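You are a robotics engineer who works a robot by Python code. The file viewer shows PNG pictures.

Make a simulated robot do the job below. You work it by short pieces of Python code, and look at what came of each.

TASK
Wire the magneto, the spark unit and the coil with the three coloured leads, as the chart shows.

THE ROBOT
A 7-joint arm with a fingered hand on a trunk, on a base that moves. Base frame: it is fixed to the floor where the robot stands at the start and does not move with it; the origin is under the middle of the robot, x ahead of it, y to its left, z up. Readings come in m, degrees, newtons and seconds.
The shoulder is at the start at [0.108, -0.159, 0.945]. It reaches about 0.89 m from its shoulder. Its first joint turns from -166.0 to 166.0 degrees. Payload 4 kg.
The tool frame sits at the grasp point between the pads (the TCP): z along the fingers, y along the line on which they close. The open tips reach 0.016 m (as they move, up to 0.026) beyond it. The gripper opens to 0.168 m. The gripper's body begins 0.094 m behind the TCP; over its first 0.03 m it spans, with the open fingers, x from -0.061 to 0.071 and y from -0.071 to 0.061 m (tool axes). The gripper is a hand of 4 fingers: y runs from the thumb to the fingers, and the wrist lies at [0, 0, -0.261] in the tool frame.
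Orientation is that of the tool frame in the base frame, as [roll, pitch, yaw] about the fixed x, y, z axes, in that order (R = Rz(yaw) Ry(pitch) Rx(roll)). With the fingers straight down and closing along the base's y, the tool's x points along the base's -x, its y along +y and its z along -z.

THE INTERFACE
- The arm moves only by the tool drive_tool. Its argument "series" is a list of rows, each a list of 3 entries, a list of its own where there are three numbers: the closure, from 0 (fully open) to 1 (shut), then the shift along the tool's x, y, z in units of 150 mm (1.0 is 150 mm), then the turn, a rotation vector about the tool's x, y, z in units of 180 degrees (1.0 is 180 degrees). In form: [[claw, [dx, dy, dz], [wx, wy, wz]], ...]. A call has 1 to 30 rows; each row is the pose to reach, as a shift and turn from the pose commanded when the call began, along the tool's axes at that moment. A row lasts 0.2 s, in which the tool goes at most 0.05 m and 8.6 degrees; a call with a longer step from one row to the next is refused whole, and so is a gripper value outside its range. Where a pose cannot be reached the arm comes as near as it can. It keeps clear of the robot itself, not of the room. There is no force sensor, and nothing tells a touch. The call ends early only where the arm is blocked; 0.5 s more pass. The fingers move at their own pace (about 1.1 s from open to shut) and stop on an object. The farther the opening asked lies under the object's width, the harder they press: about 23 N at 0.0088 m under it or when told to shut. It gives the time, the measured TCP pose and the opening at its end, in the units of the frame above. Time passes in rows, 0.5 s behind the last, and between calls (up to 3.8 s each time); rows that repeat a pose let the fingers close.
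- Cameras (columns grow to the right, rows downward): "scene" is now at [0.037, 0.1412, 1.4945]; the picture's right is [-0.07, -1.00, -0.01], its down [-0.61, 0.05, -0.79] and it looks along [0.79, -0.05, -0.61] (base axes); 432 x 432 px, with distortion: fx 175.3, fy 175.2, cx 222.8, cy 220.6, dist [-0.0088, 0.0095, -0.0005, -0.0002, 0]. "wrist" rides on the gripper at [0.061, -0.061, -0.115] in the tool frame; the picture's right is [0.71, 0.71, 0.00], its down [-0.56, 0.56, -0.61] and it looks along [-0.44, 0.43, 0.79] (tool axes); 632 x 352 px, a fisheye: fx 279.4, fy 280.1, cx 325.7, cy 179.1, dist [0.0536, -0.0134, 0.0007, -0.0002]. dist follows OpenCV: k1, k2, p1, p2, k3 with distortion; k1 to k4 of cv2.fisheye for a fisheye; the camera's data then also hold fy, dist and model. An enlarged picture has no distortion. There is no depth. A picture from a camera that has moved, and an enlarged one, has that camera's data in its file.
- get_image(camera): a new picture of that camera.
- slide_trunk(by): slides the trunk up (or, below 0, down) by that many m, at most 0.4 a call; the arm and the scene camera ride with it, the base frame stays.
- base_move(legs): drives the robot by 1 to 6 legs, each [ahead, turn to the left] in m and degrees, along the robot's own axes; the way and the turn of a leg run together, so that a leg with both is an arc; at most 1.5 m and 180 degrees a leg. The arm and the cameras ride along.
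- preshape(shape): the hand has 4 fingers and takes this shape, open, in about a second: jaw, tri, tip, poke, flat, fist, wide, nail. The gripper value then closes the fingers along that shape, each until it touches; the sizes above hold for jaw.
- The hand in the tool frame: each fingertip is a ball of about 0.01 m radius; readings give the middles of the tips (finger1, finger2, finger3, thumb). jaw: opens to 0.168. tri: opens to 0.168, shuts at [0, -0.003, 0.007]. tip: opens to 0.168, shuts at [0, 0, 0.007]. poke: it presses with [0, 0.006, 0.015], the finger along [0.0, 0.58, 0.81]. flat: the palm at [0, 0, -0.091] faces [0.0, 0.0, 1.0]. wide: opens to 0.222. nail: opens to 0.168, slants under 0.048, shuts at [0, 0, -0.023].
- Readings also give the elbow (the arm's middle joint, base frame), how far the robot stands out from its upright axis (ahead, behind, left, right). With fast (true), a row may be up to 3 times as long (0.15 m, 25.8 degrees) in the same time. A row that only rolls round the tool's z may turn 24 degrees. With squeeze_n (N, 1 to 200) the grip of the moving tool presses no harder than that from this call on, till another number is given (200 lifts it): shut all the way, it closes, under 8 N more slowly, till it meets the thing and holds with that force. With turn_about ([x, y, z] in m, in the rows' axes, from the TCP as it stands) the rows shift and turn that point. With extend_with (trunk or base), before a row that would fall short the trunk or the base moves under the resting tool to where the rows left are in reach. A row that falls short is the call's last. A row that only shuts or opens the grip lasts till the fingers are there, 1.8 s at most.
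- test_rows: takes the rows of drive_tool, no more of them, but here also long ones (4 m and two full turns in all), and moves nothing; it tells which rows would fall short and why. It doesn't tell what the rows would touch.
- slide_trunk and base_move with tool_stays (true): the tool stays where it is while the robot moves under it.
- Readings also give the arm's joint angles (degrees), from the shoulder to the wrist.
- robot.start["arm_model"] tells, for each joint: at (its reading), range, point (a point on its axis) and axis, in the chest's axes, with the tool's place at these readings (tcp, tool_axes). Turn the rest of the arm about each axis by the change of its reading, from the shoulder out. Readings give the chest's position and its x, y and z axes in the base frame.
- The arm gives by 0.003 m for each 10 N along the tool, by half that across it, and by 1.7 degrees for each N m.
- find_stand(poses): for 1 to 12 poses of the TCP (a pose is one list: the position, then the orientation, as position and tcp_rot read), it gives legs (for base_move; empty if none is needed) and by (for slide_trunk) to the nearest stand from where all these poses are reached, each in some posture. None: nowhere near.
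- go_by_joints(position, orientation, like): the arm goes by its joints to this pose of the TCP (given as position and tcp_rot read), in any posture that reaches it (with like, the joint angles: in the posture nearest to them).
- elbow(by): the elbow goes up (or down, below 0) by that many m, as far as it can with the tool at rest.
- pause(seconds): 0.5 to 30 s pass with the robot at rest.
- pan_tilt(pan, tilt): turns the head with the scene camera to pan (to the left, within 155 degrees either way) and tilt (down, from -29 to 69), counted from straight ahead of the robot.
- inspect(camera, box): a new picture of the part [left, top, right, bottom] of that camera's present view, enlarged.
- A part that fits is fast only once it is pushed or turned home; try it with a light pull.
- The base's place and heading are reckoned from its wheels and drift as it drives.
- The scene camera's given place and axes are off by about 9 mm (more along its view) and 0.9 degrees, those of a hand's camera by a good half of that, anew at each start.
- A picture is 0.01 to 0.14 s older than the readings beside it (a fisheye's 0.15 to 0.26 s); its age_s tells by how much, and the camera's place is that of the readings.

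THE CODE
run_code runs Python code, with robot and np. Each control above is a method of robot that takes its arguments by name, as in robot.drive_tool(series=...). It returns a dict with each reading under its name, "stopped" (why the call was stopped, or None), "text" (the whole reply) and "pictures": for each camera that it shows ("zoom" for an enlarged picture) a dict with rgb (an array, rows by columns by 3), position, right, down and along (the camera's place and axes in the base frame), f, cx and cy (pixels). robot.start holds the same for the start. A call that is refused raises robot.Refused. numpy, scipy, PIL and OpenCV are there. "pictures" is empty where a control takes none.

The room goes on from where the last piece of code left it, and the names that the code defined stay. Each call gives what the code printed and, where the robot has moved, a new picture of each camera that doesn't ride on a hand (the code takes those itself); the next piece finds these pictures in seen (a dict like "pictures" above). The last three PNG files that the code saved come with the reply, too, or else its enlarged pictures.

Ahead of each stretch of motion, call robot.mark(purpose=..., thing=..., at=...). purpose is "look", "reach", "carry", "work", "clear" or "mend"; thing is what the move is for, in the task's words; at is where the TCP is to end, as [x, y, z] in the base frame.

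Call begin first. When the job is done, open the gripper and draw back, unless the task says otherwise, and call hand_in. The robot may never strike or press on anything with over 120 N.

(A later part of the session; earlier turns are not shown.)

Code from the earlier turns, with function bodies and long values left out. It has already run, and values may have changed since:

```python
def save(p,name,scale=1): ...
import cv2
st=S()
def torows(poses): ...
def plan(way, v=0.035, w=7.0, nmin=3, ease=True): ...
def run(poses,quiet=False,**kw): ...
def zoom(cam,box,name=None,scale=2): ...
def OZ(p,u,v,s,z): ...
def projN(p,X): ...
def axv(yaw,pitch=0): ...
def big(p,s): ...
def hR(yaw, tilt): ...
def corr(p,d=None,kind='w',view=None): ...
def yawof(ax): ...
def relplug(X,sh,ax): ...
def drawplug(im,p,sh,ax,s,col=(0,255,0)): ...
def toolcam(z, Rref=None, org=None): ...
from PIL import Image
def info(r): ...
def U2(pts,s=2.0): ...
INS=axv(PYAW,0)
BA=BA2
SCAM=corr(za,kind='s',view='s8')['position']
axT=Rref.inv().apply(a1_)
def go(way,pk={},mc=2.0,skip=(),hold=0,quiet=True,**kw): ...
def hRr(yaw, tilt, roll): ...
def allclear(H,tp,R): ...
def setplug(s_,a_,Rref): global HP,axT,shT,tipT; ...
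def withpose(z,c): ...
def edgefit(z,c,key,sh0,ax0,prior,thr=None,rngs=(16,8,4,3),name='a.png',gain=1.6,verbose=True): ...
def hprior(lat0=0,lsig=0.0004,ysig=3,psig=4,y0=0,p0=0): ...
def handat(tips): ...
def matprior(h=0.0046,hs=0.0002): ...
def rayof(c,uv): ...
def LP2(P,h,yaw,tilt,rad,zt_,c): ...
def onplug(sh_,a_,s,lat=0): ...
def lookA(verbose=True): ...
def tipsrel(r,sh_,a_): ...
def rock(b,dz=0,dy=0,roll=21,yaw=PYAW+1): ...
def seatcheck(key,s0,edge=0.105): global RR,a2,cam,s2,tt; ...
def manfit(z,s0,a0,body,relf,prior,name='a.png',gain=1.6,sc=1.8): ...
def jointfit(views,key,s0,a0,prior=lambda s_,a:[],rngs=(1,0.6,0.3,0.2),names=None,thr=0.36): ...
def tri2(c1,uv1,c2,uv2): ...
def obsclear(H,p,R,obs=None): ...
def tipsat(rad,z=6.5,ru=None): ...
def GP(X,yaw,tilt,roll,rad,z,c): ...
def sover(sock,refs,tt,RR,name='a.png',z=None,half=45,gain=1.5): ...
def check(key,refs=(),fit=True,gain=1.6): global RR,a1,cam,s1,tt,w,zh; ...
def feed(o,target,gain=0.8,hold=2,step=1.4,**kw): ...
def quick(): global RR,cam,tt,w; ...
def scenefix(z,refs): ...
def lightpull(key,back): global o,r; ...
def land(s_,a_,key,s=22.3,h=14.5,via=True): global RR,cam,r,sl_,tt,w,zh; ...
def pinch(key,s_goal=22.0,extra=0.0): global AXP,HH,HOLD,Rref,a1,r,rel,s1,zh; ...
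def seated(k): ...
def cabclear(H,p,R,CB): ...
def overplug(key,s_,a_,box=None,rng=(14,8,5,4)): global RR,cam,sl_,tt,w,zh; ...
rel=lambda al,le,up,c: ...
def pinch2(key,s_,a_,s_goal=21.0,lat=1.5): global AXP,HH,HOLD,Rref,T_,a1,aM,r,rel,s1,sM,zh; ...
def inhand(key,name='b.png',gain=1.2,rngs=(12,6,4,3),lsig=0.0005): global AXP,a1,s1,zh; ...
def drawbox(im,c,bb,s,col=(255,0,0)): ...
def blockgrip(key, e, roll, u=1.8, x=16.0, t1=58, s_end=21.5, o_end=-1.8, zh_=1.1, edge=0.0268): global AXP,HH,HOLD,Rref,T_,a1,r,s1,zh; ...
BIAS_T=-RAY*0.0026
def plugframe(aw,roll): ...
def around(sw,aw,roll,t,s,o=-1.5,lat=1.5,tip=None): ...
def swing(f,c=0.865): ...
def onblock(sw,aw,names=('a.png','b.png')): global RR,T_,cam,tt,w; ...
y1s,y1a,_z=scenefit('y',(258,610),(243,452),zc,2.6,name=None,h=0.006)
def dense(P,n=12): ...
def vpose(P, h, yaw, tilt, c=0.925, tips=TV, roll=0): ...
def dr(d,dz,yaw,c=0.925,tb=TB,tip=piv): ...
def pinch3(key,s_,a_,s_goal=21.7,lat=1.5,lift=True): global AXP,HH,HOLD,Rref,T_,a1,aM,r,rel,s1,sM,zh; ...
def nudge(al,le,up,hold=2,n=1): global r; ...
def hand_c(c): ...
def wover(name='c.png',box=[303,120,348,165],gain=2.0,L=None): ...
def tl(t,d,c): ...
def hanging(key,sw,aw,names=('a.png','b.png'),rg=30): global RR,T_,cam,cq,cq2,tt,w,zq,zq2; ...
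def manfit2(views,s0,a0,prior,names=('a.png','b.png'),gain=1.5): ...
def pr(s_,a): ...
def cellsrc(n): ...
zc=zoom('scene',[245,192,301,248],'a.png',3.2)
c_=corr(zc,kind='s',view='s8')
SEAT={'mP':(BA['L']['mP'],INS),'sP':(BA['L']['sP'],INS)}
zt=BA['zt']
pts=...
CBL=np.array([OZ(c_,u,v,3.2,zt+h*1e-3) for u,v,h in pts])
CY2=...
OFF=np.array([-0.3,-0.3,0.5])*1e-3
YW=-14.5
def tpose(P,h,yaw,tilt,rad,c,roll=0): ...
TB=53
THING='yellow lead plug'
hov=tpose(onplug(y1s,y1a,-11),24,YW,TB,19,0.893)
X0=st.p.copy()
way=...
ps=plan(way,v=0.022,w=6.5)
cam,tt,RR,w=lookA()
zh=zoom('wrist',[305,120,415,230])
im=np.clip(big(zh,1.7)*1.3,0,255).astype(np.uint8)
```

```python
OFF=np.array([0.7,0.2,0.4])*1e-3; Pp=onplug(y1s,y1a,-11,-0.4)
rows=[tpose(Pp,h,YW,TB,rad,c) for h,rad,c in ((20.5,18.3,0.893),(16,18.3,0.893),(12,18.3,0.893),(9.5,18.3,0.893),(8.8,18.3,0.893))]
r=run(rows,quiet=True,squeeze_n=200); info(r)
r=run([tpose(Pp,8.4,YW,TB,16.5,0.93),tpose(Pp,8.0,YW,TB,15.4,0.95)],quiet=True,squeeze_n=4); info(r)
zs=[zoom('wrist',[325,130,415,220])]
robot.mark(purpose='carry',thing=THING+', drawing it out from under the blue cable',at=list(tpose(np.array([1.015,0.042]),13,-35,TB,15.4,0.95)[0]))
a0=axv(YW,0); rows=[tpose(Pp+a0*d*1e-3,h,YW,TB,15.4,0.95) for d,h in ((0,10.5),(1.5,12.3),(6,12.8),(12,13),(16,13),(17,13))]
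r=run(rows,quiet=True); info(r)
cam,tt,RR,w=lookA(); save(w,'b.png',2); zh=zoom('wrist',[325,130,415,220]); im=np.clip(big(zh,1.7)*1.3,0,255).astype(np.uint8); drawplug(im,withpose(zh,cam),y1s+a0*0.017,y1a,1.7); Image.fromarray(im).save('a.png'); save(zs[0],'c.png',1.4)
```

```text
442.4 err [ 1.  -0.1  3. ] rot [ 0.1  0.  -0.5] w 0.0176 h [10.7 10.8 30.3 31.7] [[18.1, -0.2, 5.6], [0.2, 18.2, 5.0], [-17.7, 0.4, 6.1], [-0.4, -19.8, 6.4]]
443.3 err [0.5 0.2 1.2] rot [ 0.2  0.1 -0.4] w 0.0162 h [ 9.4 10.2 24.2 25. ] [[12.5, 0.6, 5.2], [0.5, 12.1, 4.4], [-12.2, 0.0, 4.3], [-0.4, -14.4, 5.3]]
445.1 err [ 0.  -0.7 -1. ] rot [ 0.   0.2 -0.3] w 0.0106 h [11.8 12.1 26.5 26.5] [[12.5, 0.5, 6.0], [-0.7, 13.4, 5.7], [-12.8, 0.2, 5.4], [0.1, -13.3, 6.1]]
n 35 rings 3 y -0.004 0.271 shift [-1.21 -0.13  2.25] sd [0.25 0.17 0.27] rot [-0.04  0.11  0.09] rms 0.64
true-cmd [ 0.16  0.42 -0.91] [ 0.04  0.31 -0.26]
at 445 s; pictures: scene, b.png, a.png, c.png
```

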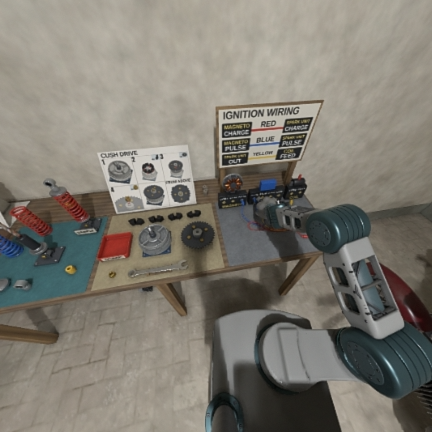

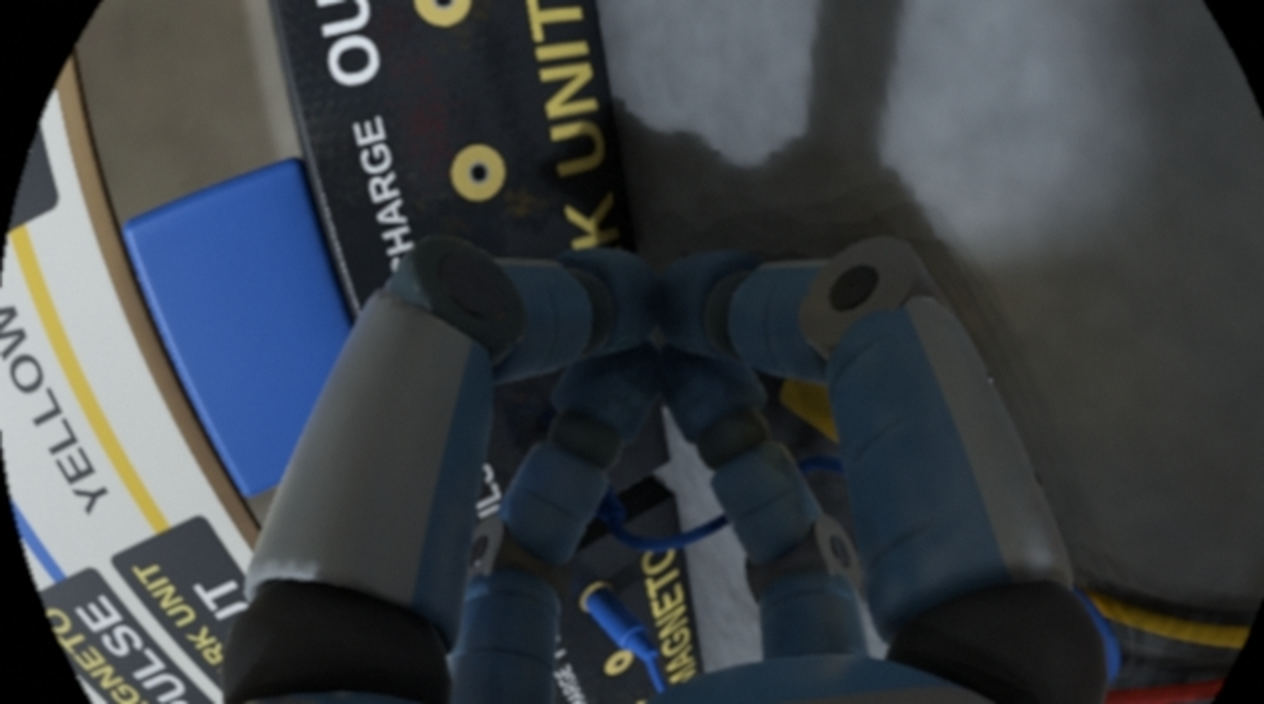

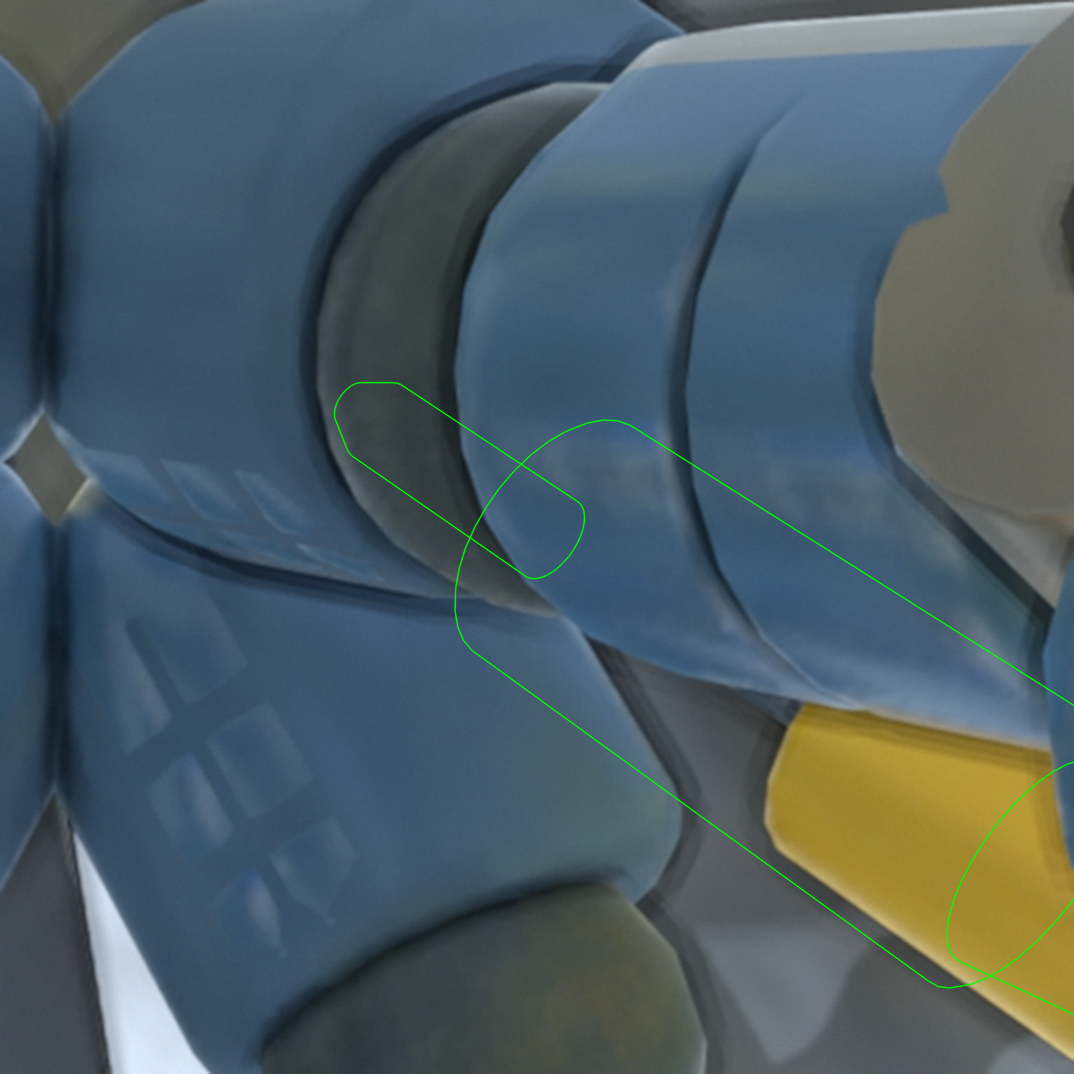

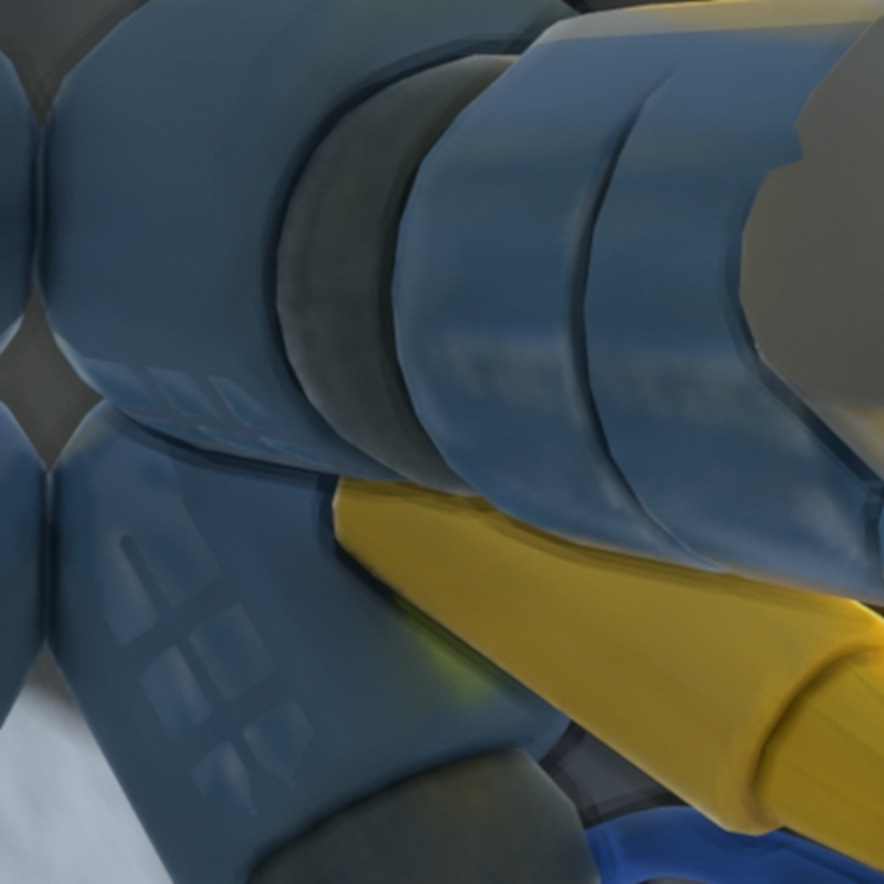

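```python
OFF=np.array([0.0,0.3,0.2])*1e-3
rows=[tpose(onplug(y1s,y1a,s,-0.3),h,YW,TB,rad,c) for s,h,rad,c in ((-27,15,19,0.86),(-22,17,23.3,0.828),(-13,17,23.8,0.828),(-6,16,23.8,0.828),(-3,15,23.8,0.828),(-3,15,23.8,0.828))]
robot.mark(purpose='mend',thing=THING+', taking it by its nose',at=list(rows[-1][0]))
r=run(rows,quiet=True,squeeze_n=200); info(r)
y1s,y1a=overplug('y',y1s-y1a*0.001,y1a,box=[325,130,425,230],rng=(24,12,6,4))
```

```text
446.6 err [-0.1 -1.2 -1.1] rot [ 0.1  0.2 -0.3] w 0.0293 h [12.5 12.3 38.8 39.3] [[23.8, 0.1, 6.0], [0.1, 23.1, 7.0], [-23.2, -0.5, 6.8], [-0.2, -24.5, 6.9]]
n 42 rings 3 y 0.003 0.3 shift [0.64 0.89 0.6 ] sd [0.25 0.21 0.33] rot [ 0.03 -0.05  0.01] rms 0.94
true-cmd [ 1.21  0.11 -0.61] [ 0.06  0.16 -0.37]
sh [991.1   99.44 809.1 ] yaw,pitch [-14.  -0.] sd [0.21 0.15 0.19 0.33 0.29] n 96 rms 0.044 tip [1004.11   96.2   809.1 ] s23 [968.78 104.99 809.1 ]
mid (s,left,up) [-5.7  1.9  7. ] ball h [np.float64(13.0), np.float64(12.8)] hand yaw -14.9 {'table': np.float64(2.3)}
at 447 s; pictures: scene, a.png, b.png
```

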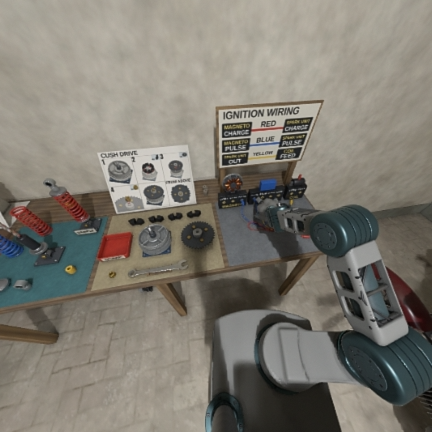

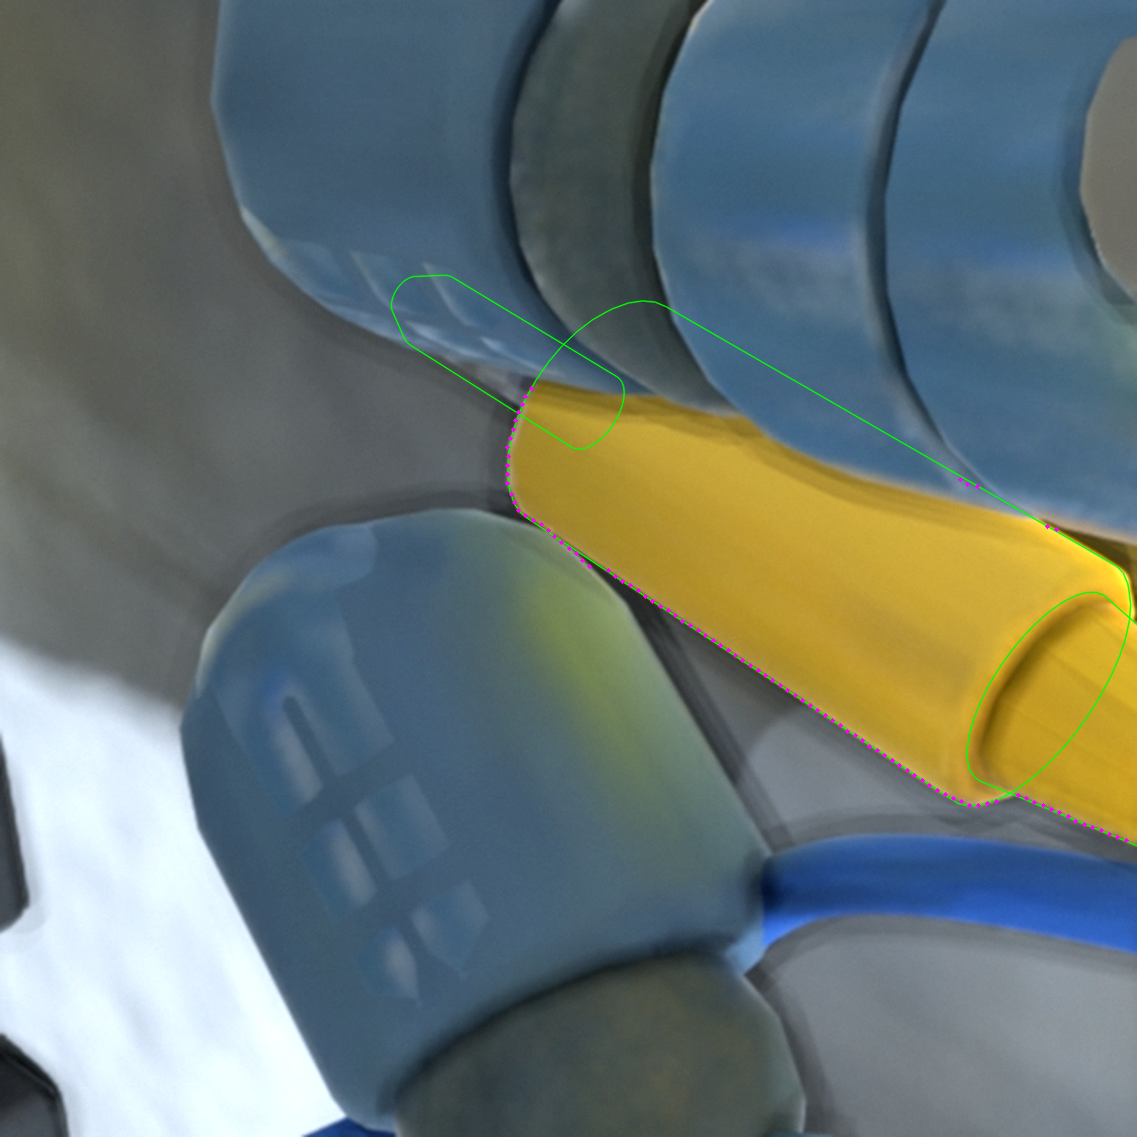

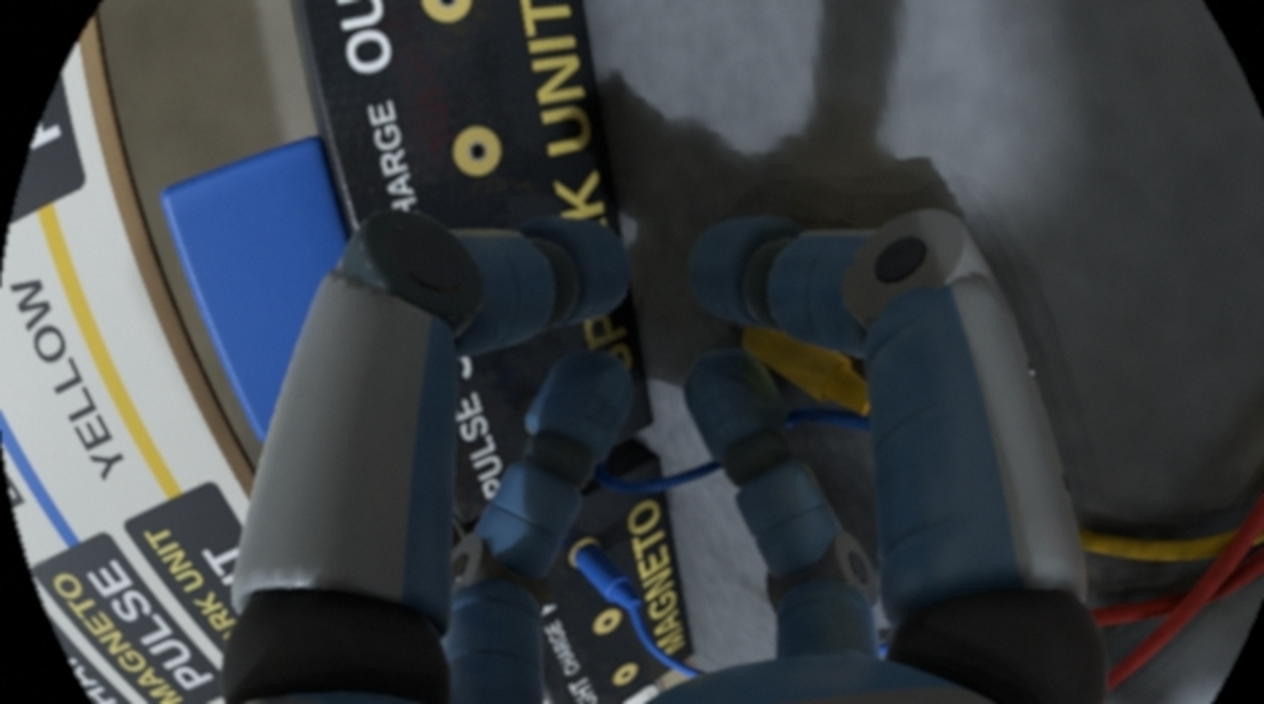

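```python
cz=withpose(zh,cam)
for u,v in [(770,895),(850,875),(950,875),(1050,888),(1130,905)]:
    dd=rayof(cz,U2([(u,v)],1.8)[0]); 
    print([relplug(cz['position']+dd*((zt+h*1e-3-cz['position'][2])/dd[2]),y1s,y1a).round(0).tolist() for h in (2,6,10)])
print('width px->dist',0.0036*cz['f']/(80/1.8), np.linalg.norm(cz['position']-onplug(y1s,y1a,25)))
T_=np.array(r['fingertips']); print([relplug(tt+RR.apply(t+BIAS_T),y1s,y1a).round(1) for t in T_])
zb=zoom('wrist',[335,150,455,270],'a.png',1.8)
```

```text
[[12.0, 24.0, -4.0], [15.0, 20.0, 0.0], [17.0, 16.0, 4.0]]
[[16.0, 20.0, -4.0], [19.0, 16.0, 0.0], [21.0, 12.0, 4.0]]
[[21.0, 16.0, -4.0], [24.0, 12.0, 0.0], [26.0, 8.0, 4.0]]
[[26.0, 13.0, -4.0], [28.0, 9.0, 0.0], [31.0, 5.0, 4.0]]
[[30.0, 11.0, -4.0], [32.0, 8.0, 0.0], [34.0, 4.0, 4.0]]
width px->dist 0.13657409999999998 0.13365308590926797
[array([ -3.3, -16.1,   8.5]), array([-4.9, 16.9,  8.3]), array([-24.8,  16.4,  34.9]), array([-24.8, -16.9,  35.4])]
at 447 s; pictures: a.png
```

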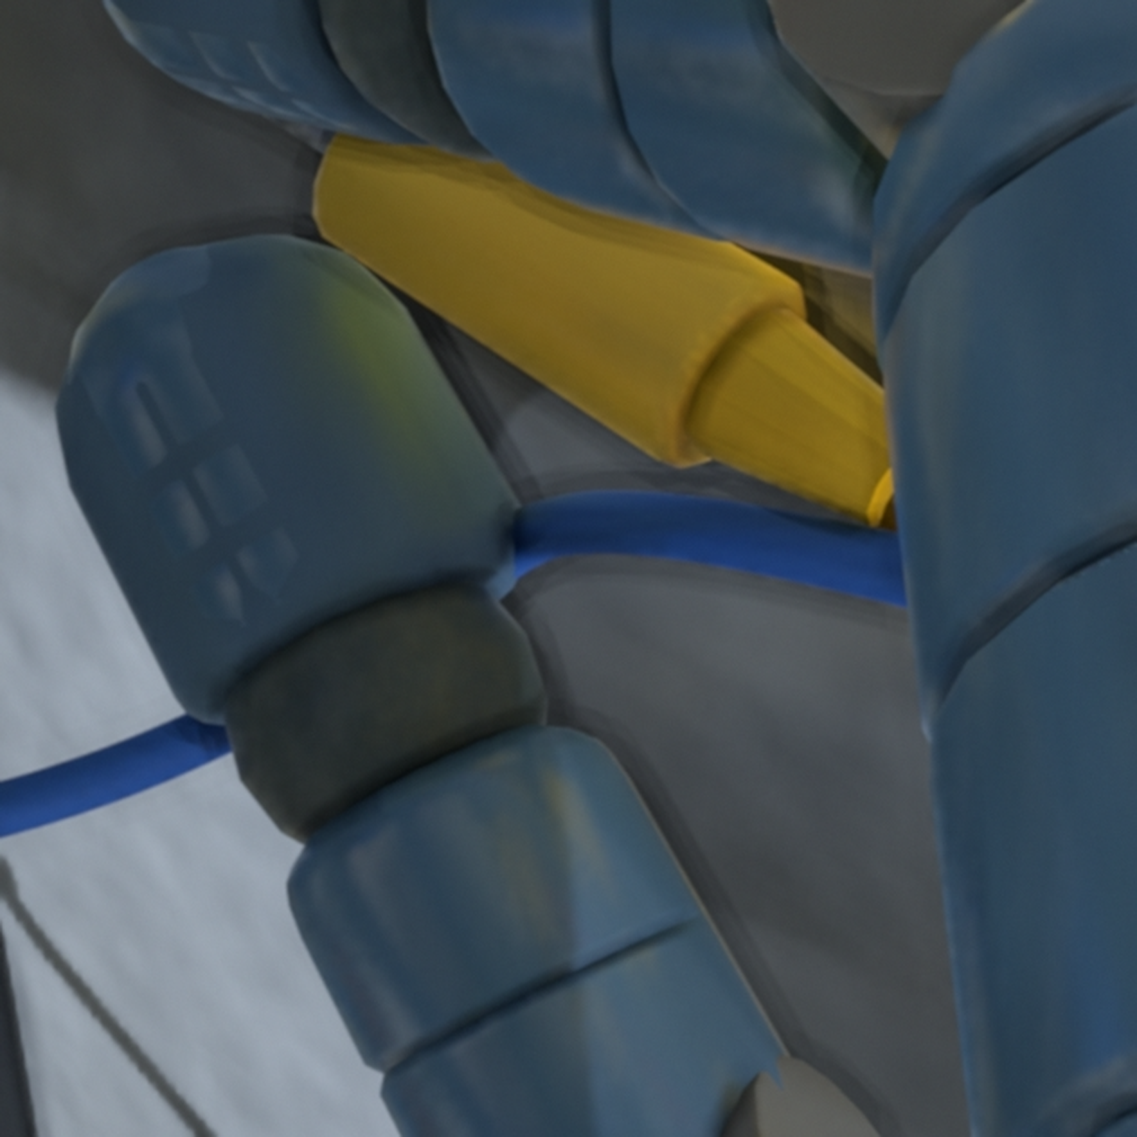

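```python
OFF=np.array([1.0,0.4,0.3])*1e-3; YW=yawof(y1a); a0=axv(YW,0)
rows=[tpose(onplug(y1s,y1a,s),h,YW,TB,rad,c) for s,h,rad,c in ((-1,14,23.5,0.828),(4,13,23.5,0.828),(7.5,11,23.3,0.835),(8.3,8.8,22,0.855),(8.3,8.0,22,0.855))]
r=run(rows,quiet=True,squeeze_n=200); info(r)
r=run([tpose(onplug(y1s,y1a,7.5),h,YW,TB,21.2,0.886) for h in (7.7,7.4)],quiet=True,squeeze_n=4); info(r)
zs=[zoom('wrist',[325,130,425,230])]
OFF=np.array([0.0,0.2,-0.3])*1e-3
rows=[tpose(onplug(y1s,y1a,7.5-d,l),h,YW,TB,21.2,0.886) for d,l,h in ((-0.5,0,9.8),(1,0,12),(6,-0.3,13.5),(13,-1.5,14.5),(19,-4,15),(22,-6,15.3))]
robot.mark(purpose='carry',thing=THING+', drawing it out from under the blue cable',at=list(rows[-1][0]))
r=run(rows,quiet=True); info(r)
cam,tt,RR,w=lookA(); save(w,'b.png',2); zh=zoom('wrist',[325,130,425,230]); save(zs[0],'c.png',1.4)
Rref=hR(0,TB); T_=np.array(r['fingertips']); LP=Rref.apply(T_[:2].mean(0)+BIAS_T)
s1,a1=edgefit(zh,toolcam(zh,Rref),'y',LP+np.array([7.5,0,-5])*1e-3,axv(0,0),hprior(-0.0019,0.0005,2,8,0,0),name='a.png',rngs=(30,16,8,4,3),gain=1.2); print(relplug(LP,s1,a1).round(1))
```

```text
448.1 err [ 1.1 -0.7  1.1] rot [ 0.1 -0.1 -0.5] w 0.0249 h [ 9.7  8.9 31.6 30.9] [[18.6, -0.4, 6.1], [-0.2, 19.5, 6.6], [-19.2, -0.2, 5.1], [0.4, -19.4, 5.8]]
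449.2 err [ 0.8 -2.   1.6] rot [-0.   0.1 -0.3] w 0.0219 h [ 9.   9.7 27.7 29.3] [[18.4, 0.1, 6.1], [0.5, 16.7, 6.1], [-13.0, 0.4, 4.1], [-0.1, -15.5, 4.3]]
450.9 err [0.  0.2 0.5] rot [-0.   0.1 -0.2] w 0.0219 h [16.4 16.9 35.1 36.7] [[18.4, 0.1, 6.1], [0.0, 18.0, 5.7], [-13.0, 0.4, 4.1], [-0.1, -15.5, 4.3]]
n 39 rings 4 y -0.004 0.3 shift [-0.73  0.27  1.55] sd [0.23 0.16 0.28] rot [0.1  0.04 0.12] rms 0.78
true-cmd [ 0.35 -0.01 -0.22] [ 0.02  0.21 -0.25]
sh [  2.14  -1.84 -16.93] yaw,pitch [0.6 3.8] sd [0.29 0.35 0.3  0.64 0.7 ] n 89 rms 0.049 tip [ 15.51  -1.7  -16.04] s23 [-20.81  -2.09 -18.46]
[6.4 0.3 4.5]
at 454 s; pictures: scene, b.png, c.png, a.png
```

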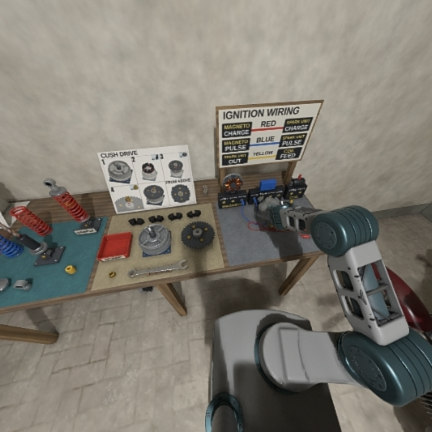

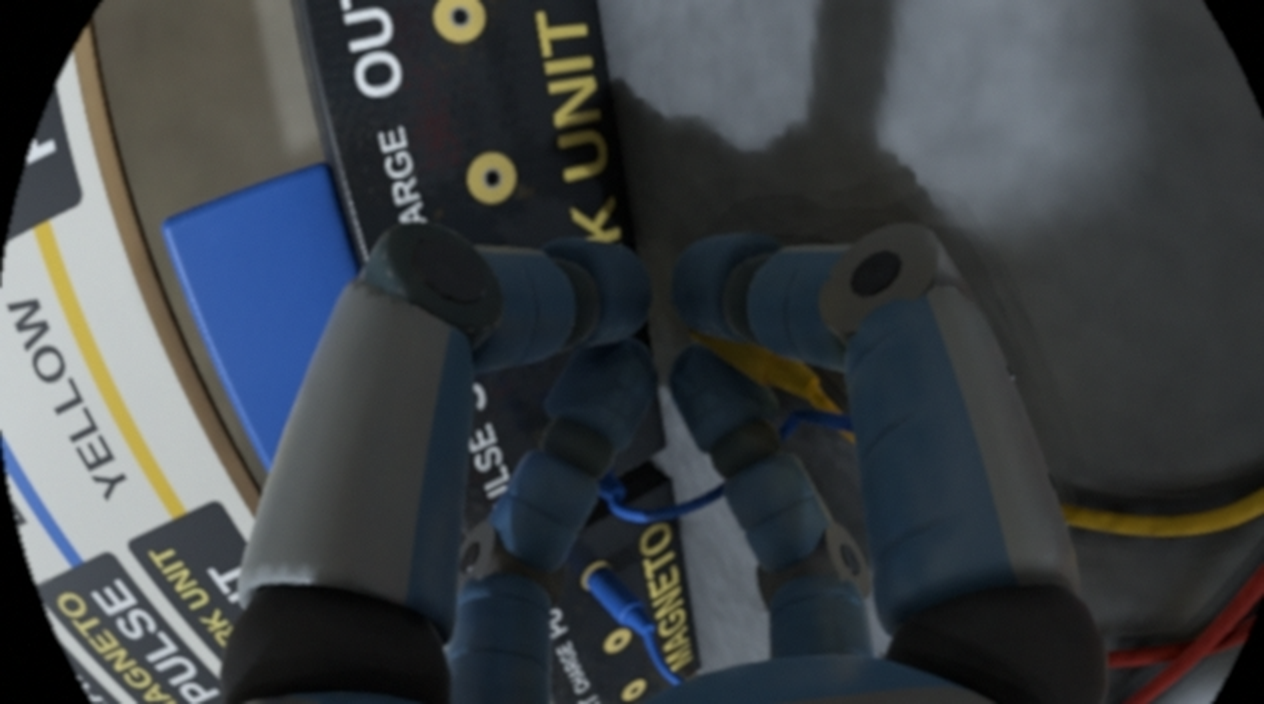

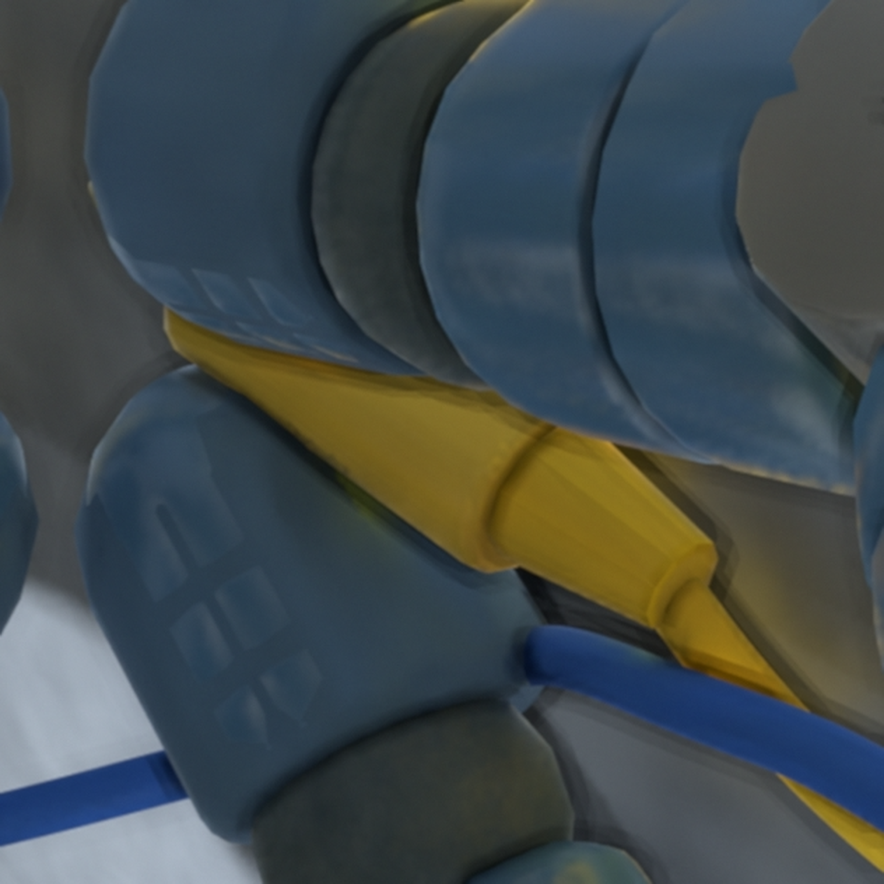

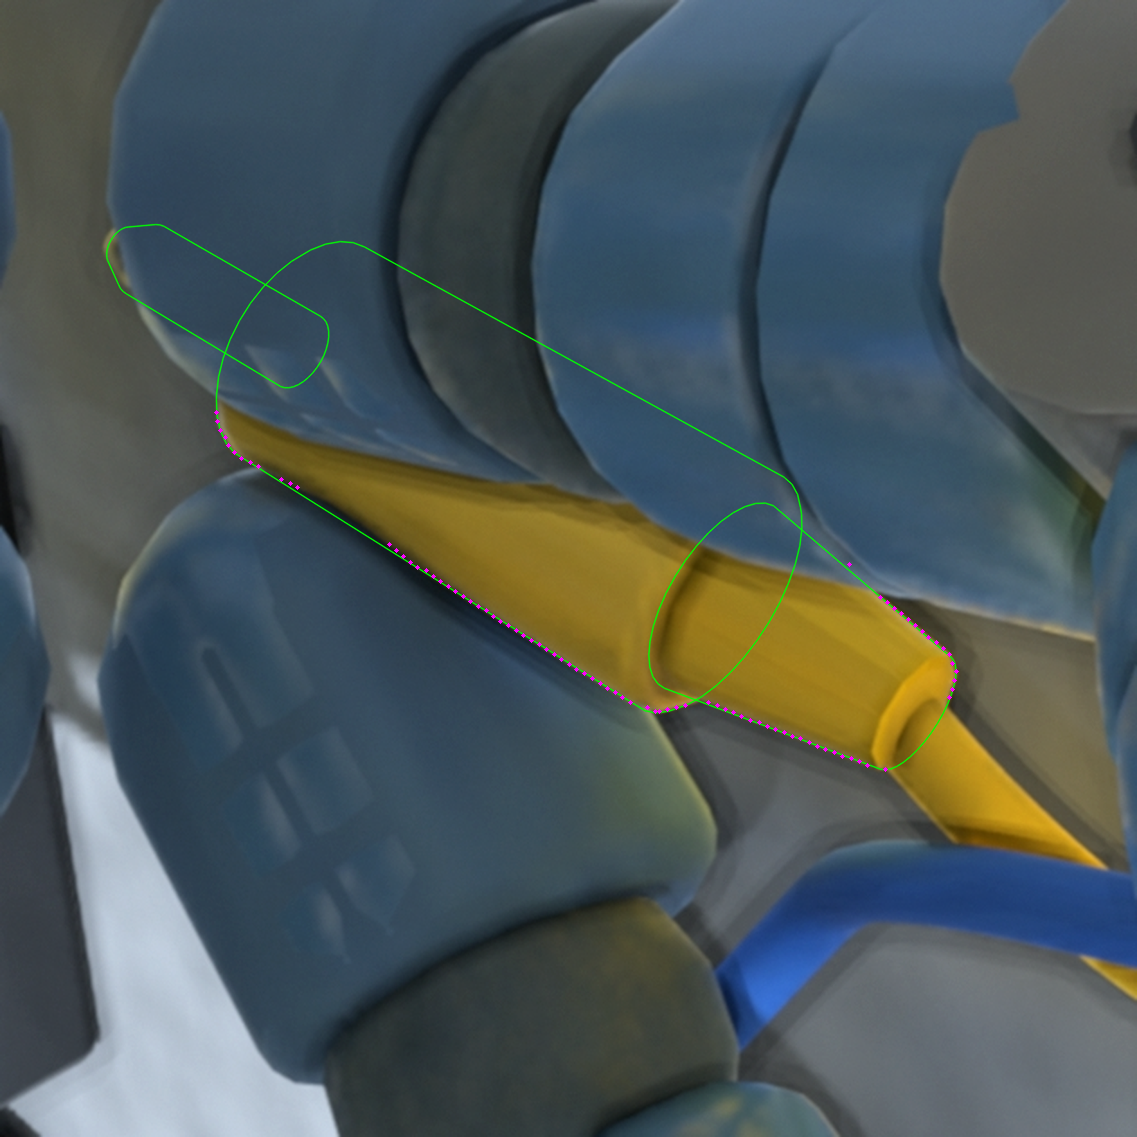

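```python
setplug(s1,a1,Rref); AXP=shT-axT*0.019; HH=handat(T_+BIAS_T); HOLD=np.vstack([HH,HP]); OFF=np.array([0.0,0.3,0.0])*1e-3
XS=np.array([0.957,-0.0115]); YW=-45
def PH(P,h,yaw,tilt): R=hR(yaw,tilt); return (np.r_[P[:2],zt+h*1e-3]-OFF-R.apply(AXP),R,st.c)
X0=st.p+st.R.apply(AXP); print(X0,(X0[2]-zt)*1e3)
hov=PH(XS,16.5,YW,45)
way=[PH(X0[:2]+[0.001,-0.018],12.5,-22,52),PH(np.array([0.984,0.040]),16,-35,50),PH(np.array([0.967,0.005]),18,-43,47),hov]
robot.mark(purpose='carry',thing=THING+', onto the lying cable to grip it at its middle',at=list(hov[0]))
r=go(way,pk=dict(v=0.013,w=6),hold=2,mc=1.0)
cam,tt,RR,w=lookA(); save(w,'b.png',2); zh=zoom('wrist',[325,130,425,230]); T_=np.array(r['fingertips']); LP=Rref.apply(T_[:2].mean(0)+BIAS_T)
try:
    s1,a1=edgefit(zh,toolcam(zh,Rref),'y',s1,a1,hprior(-0.002,0.0005,2,8,0,3),name='a.png',rngs=(30,16,8,4,3),gain=1.2); print(relplug(LP,s1,a1).round(1))
except Exception as e: print(e); save(zh,'a.png',1.8)
zS=zoom('scene',[230,175,320,265],'c.png',2.8)
```

```text
[0.9925 0.0922 0.815 ] 11.822271499747462
rows 12 clearance (np.float64(6.2), 'table', 0)
457.1 err [ 1.1 -0.4 -0.1] rot [-0.2  0.2 -0.3] w 0.0186 h [18.7 17.7 36.7 36.9] [[17.7, -0.2, 6.6], [0.2, 18.1, 7.4], [-18.1, 0.2, 6.1], [0.1, -19.1, 6.8]]
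n 40 rings 3 y -0.139 0.113 shift [-0.71  0.98 -0.96] sd [0.18 0.37 0.38] rot [ 0.22 -0.    0.09] rms 0.77
true-cmd [ 1.24  0.24 -0.85] [-0.03 -0.02 -0.13]
matmul: Input operand 1 has a mismatch in its core dimension 0, with gufunc signature (n?,k),(k,m?)->(n?,m?) (size 2 is different from 0)
at 457 s; pictures: scene, b.png, a.png, c.png
```

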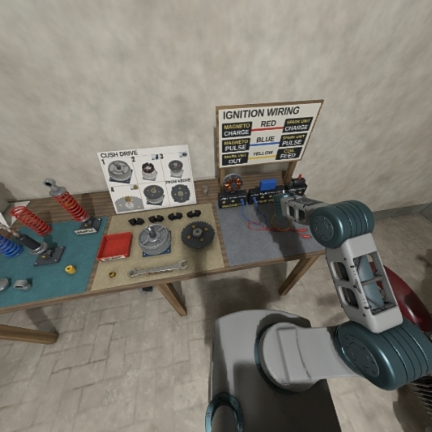

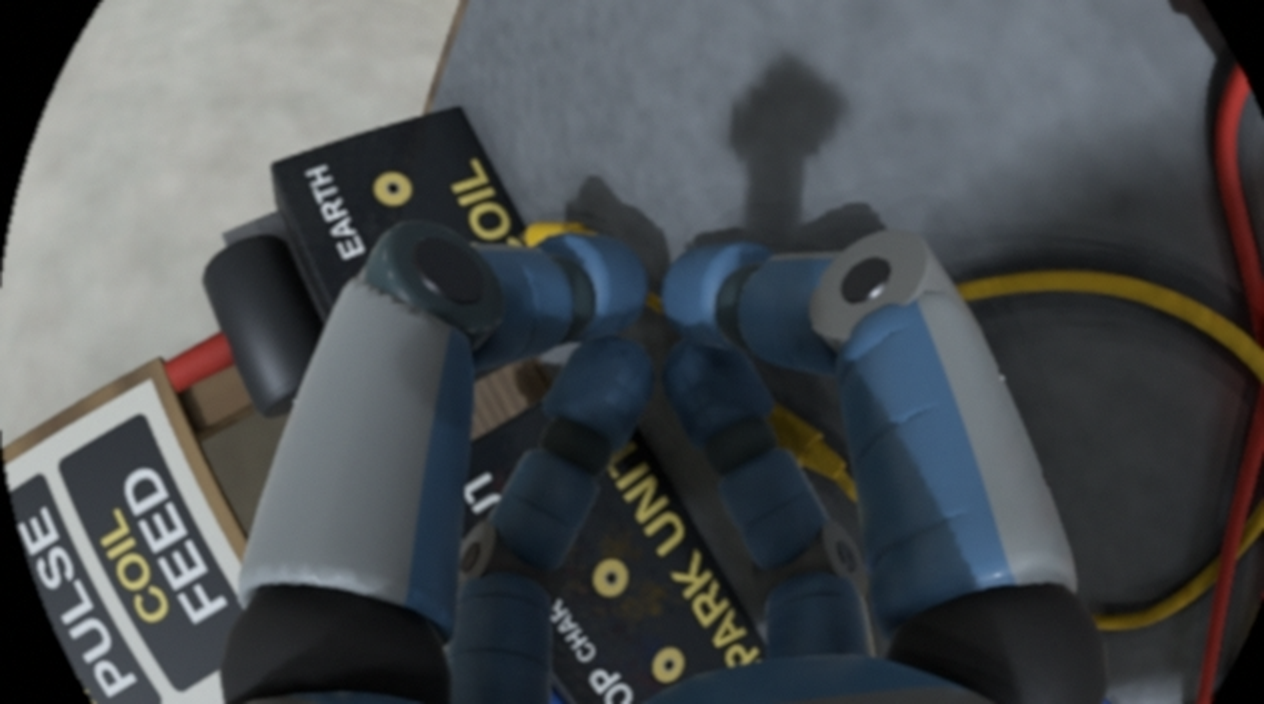

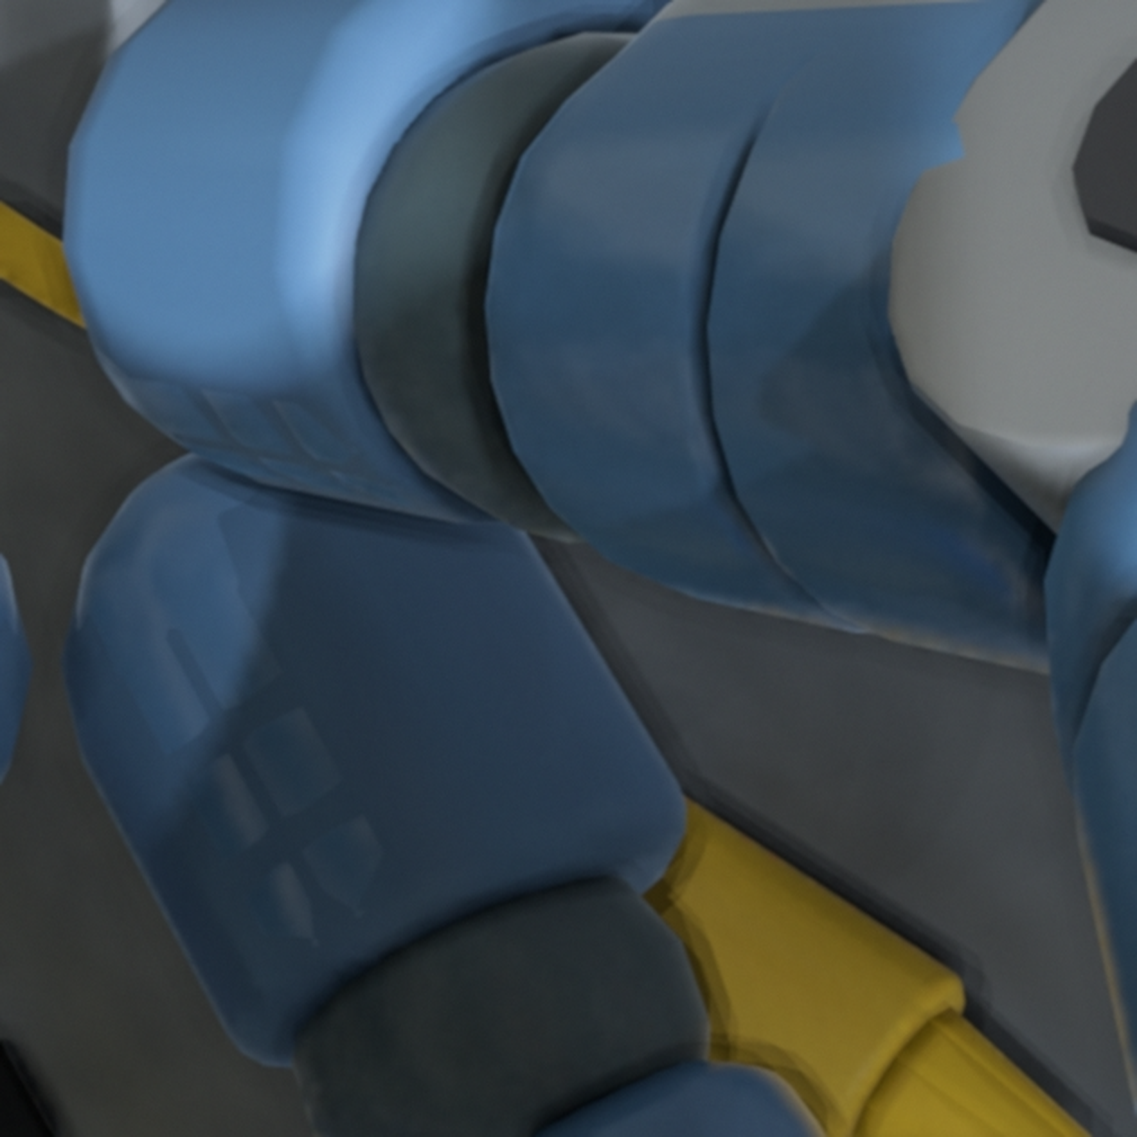

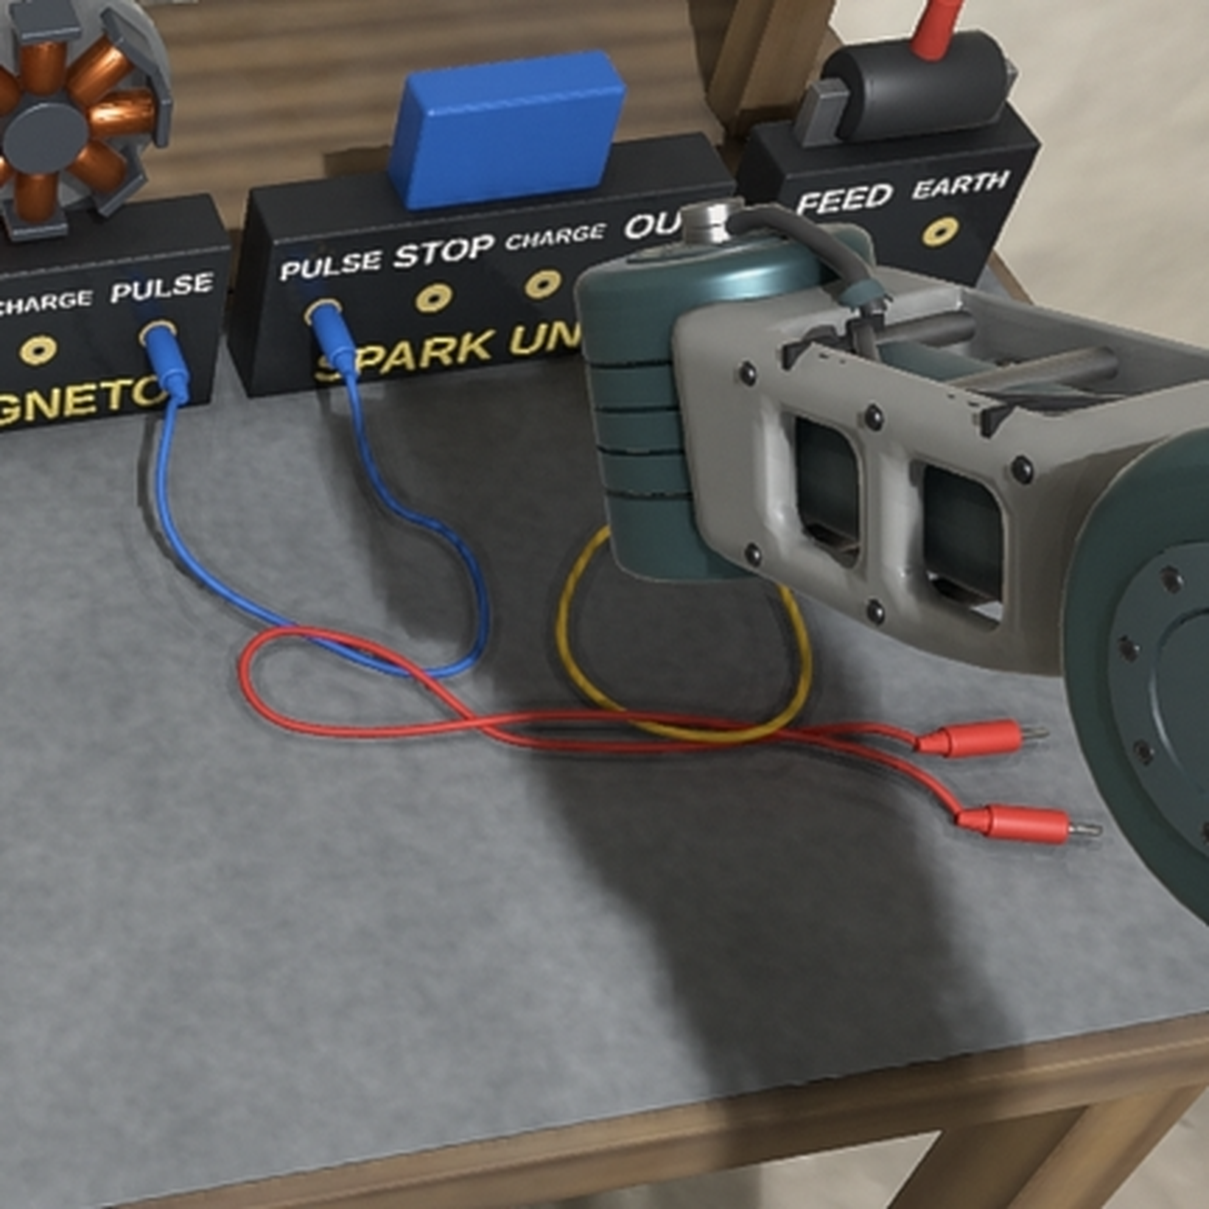

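```python
HOLD=None
zq=zoom('wrist',[350,170,460,280]); cq=withpose(zq,cam); save(zq,'b.png',1.8)
cz=withpose(zh,cam)
def onmat(c,u,v,sc,h): dd=rayof(c,U2([(u,v)],sc)[0]); return c['position']+dd*((zt+h*1e-3-c['position'][2])/dd[2])
A=onmat(cz,895,1065,1.8,5.9); B=onmat(cz,700,905,1.8,5.9); a=(B-A)/np.linalg.norm(B-A); print(A,yawof(a))
y1s,y1a=edgefit(zq,cq,'y',A+a*0.0256,a,matprior(0.0059),rngs=(30,16,8,5,4),name='a.png')
```

```text
[0.9692 0.021  0.8091] -57.470207455678974
sh [986.14   2.02 809.1 ] yaw,pitch [-49.7  -0. ] sd [0.2  0.14 0.2  0.45 0.3 ] n 73 rms 0.041 tip [994.82  -8.19 809.1 ] s23 [971.25  19.55 809.11]
at 457 s; pictures: b.png, a.png
```

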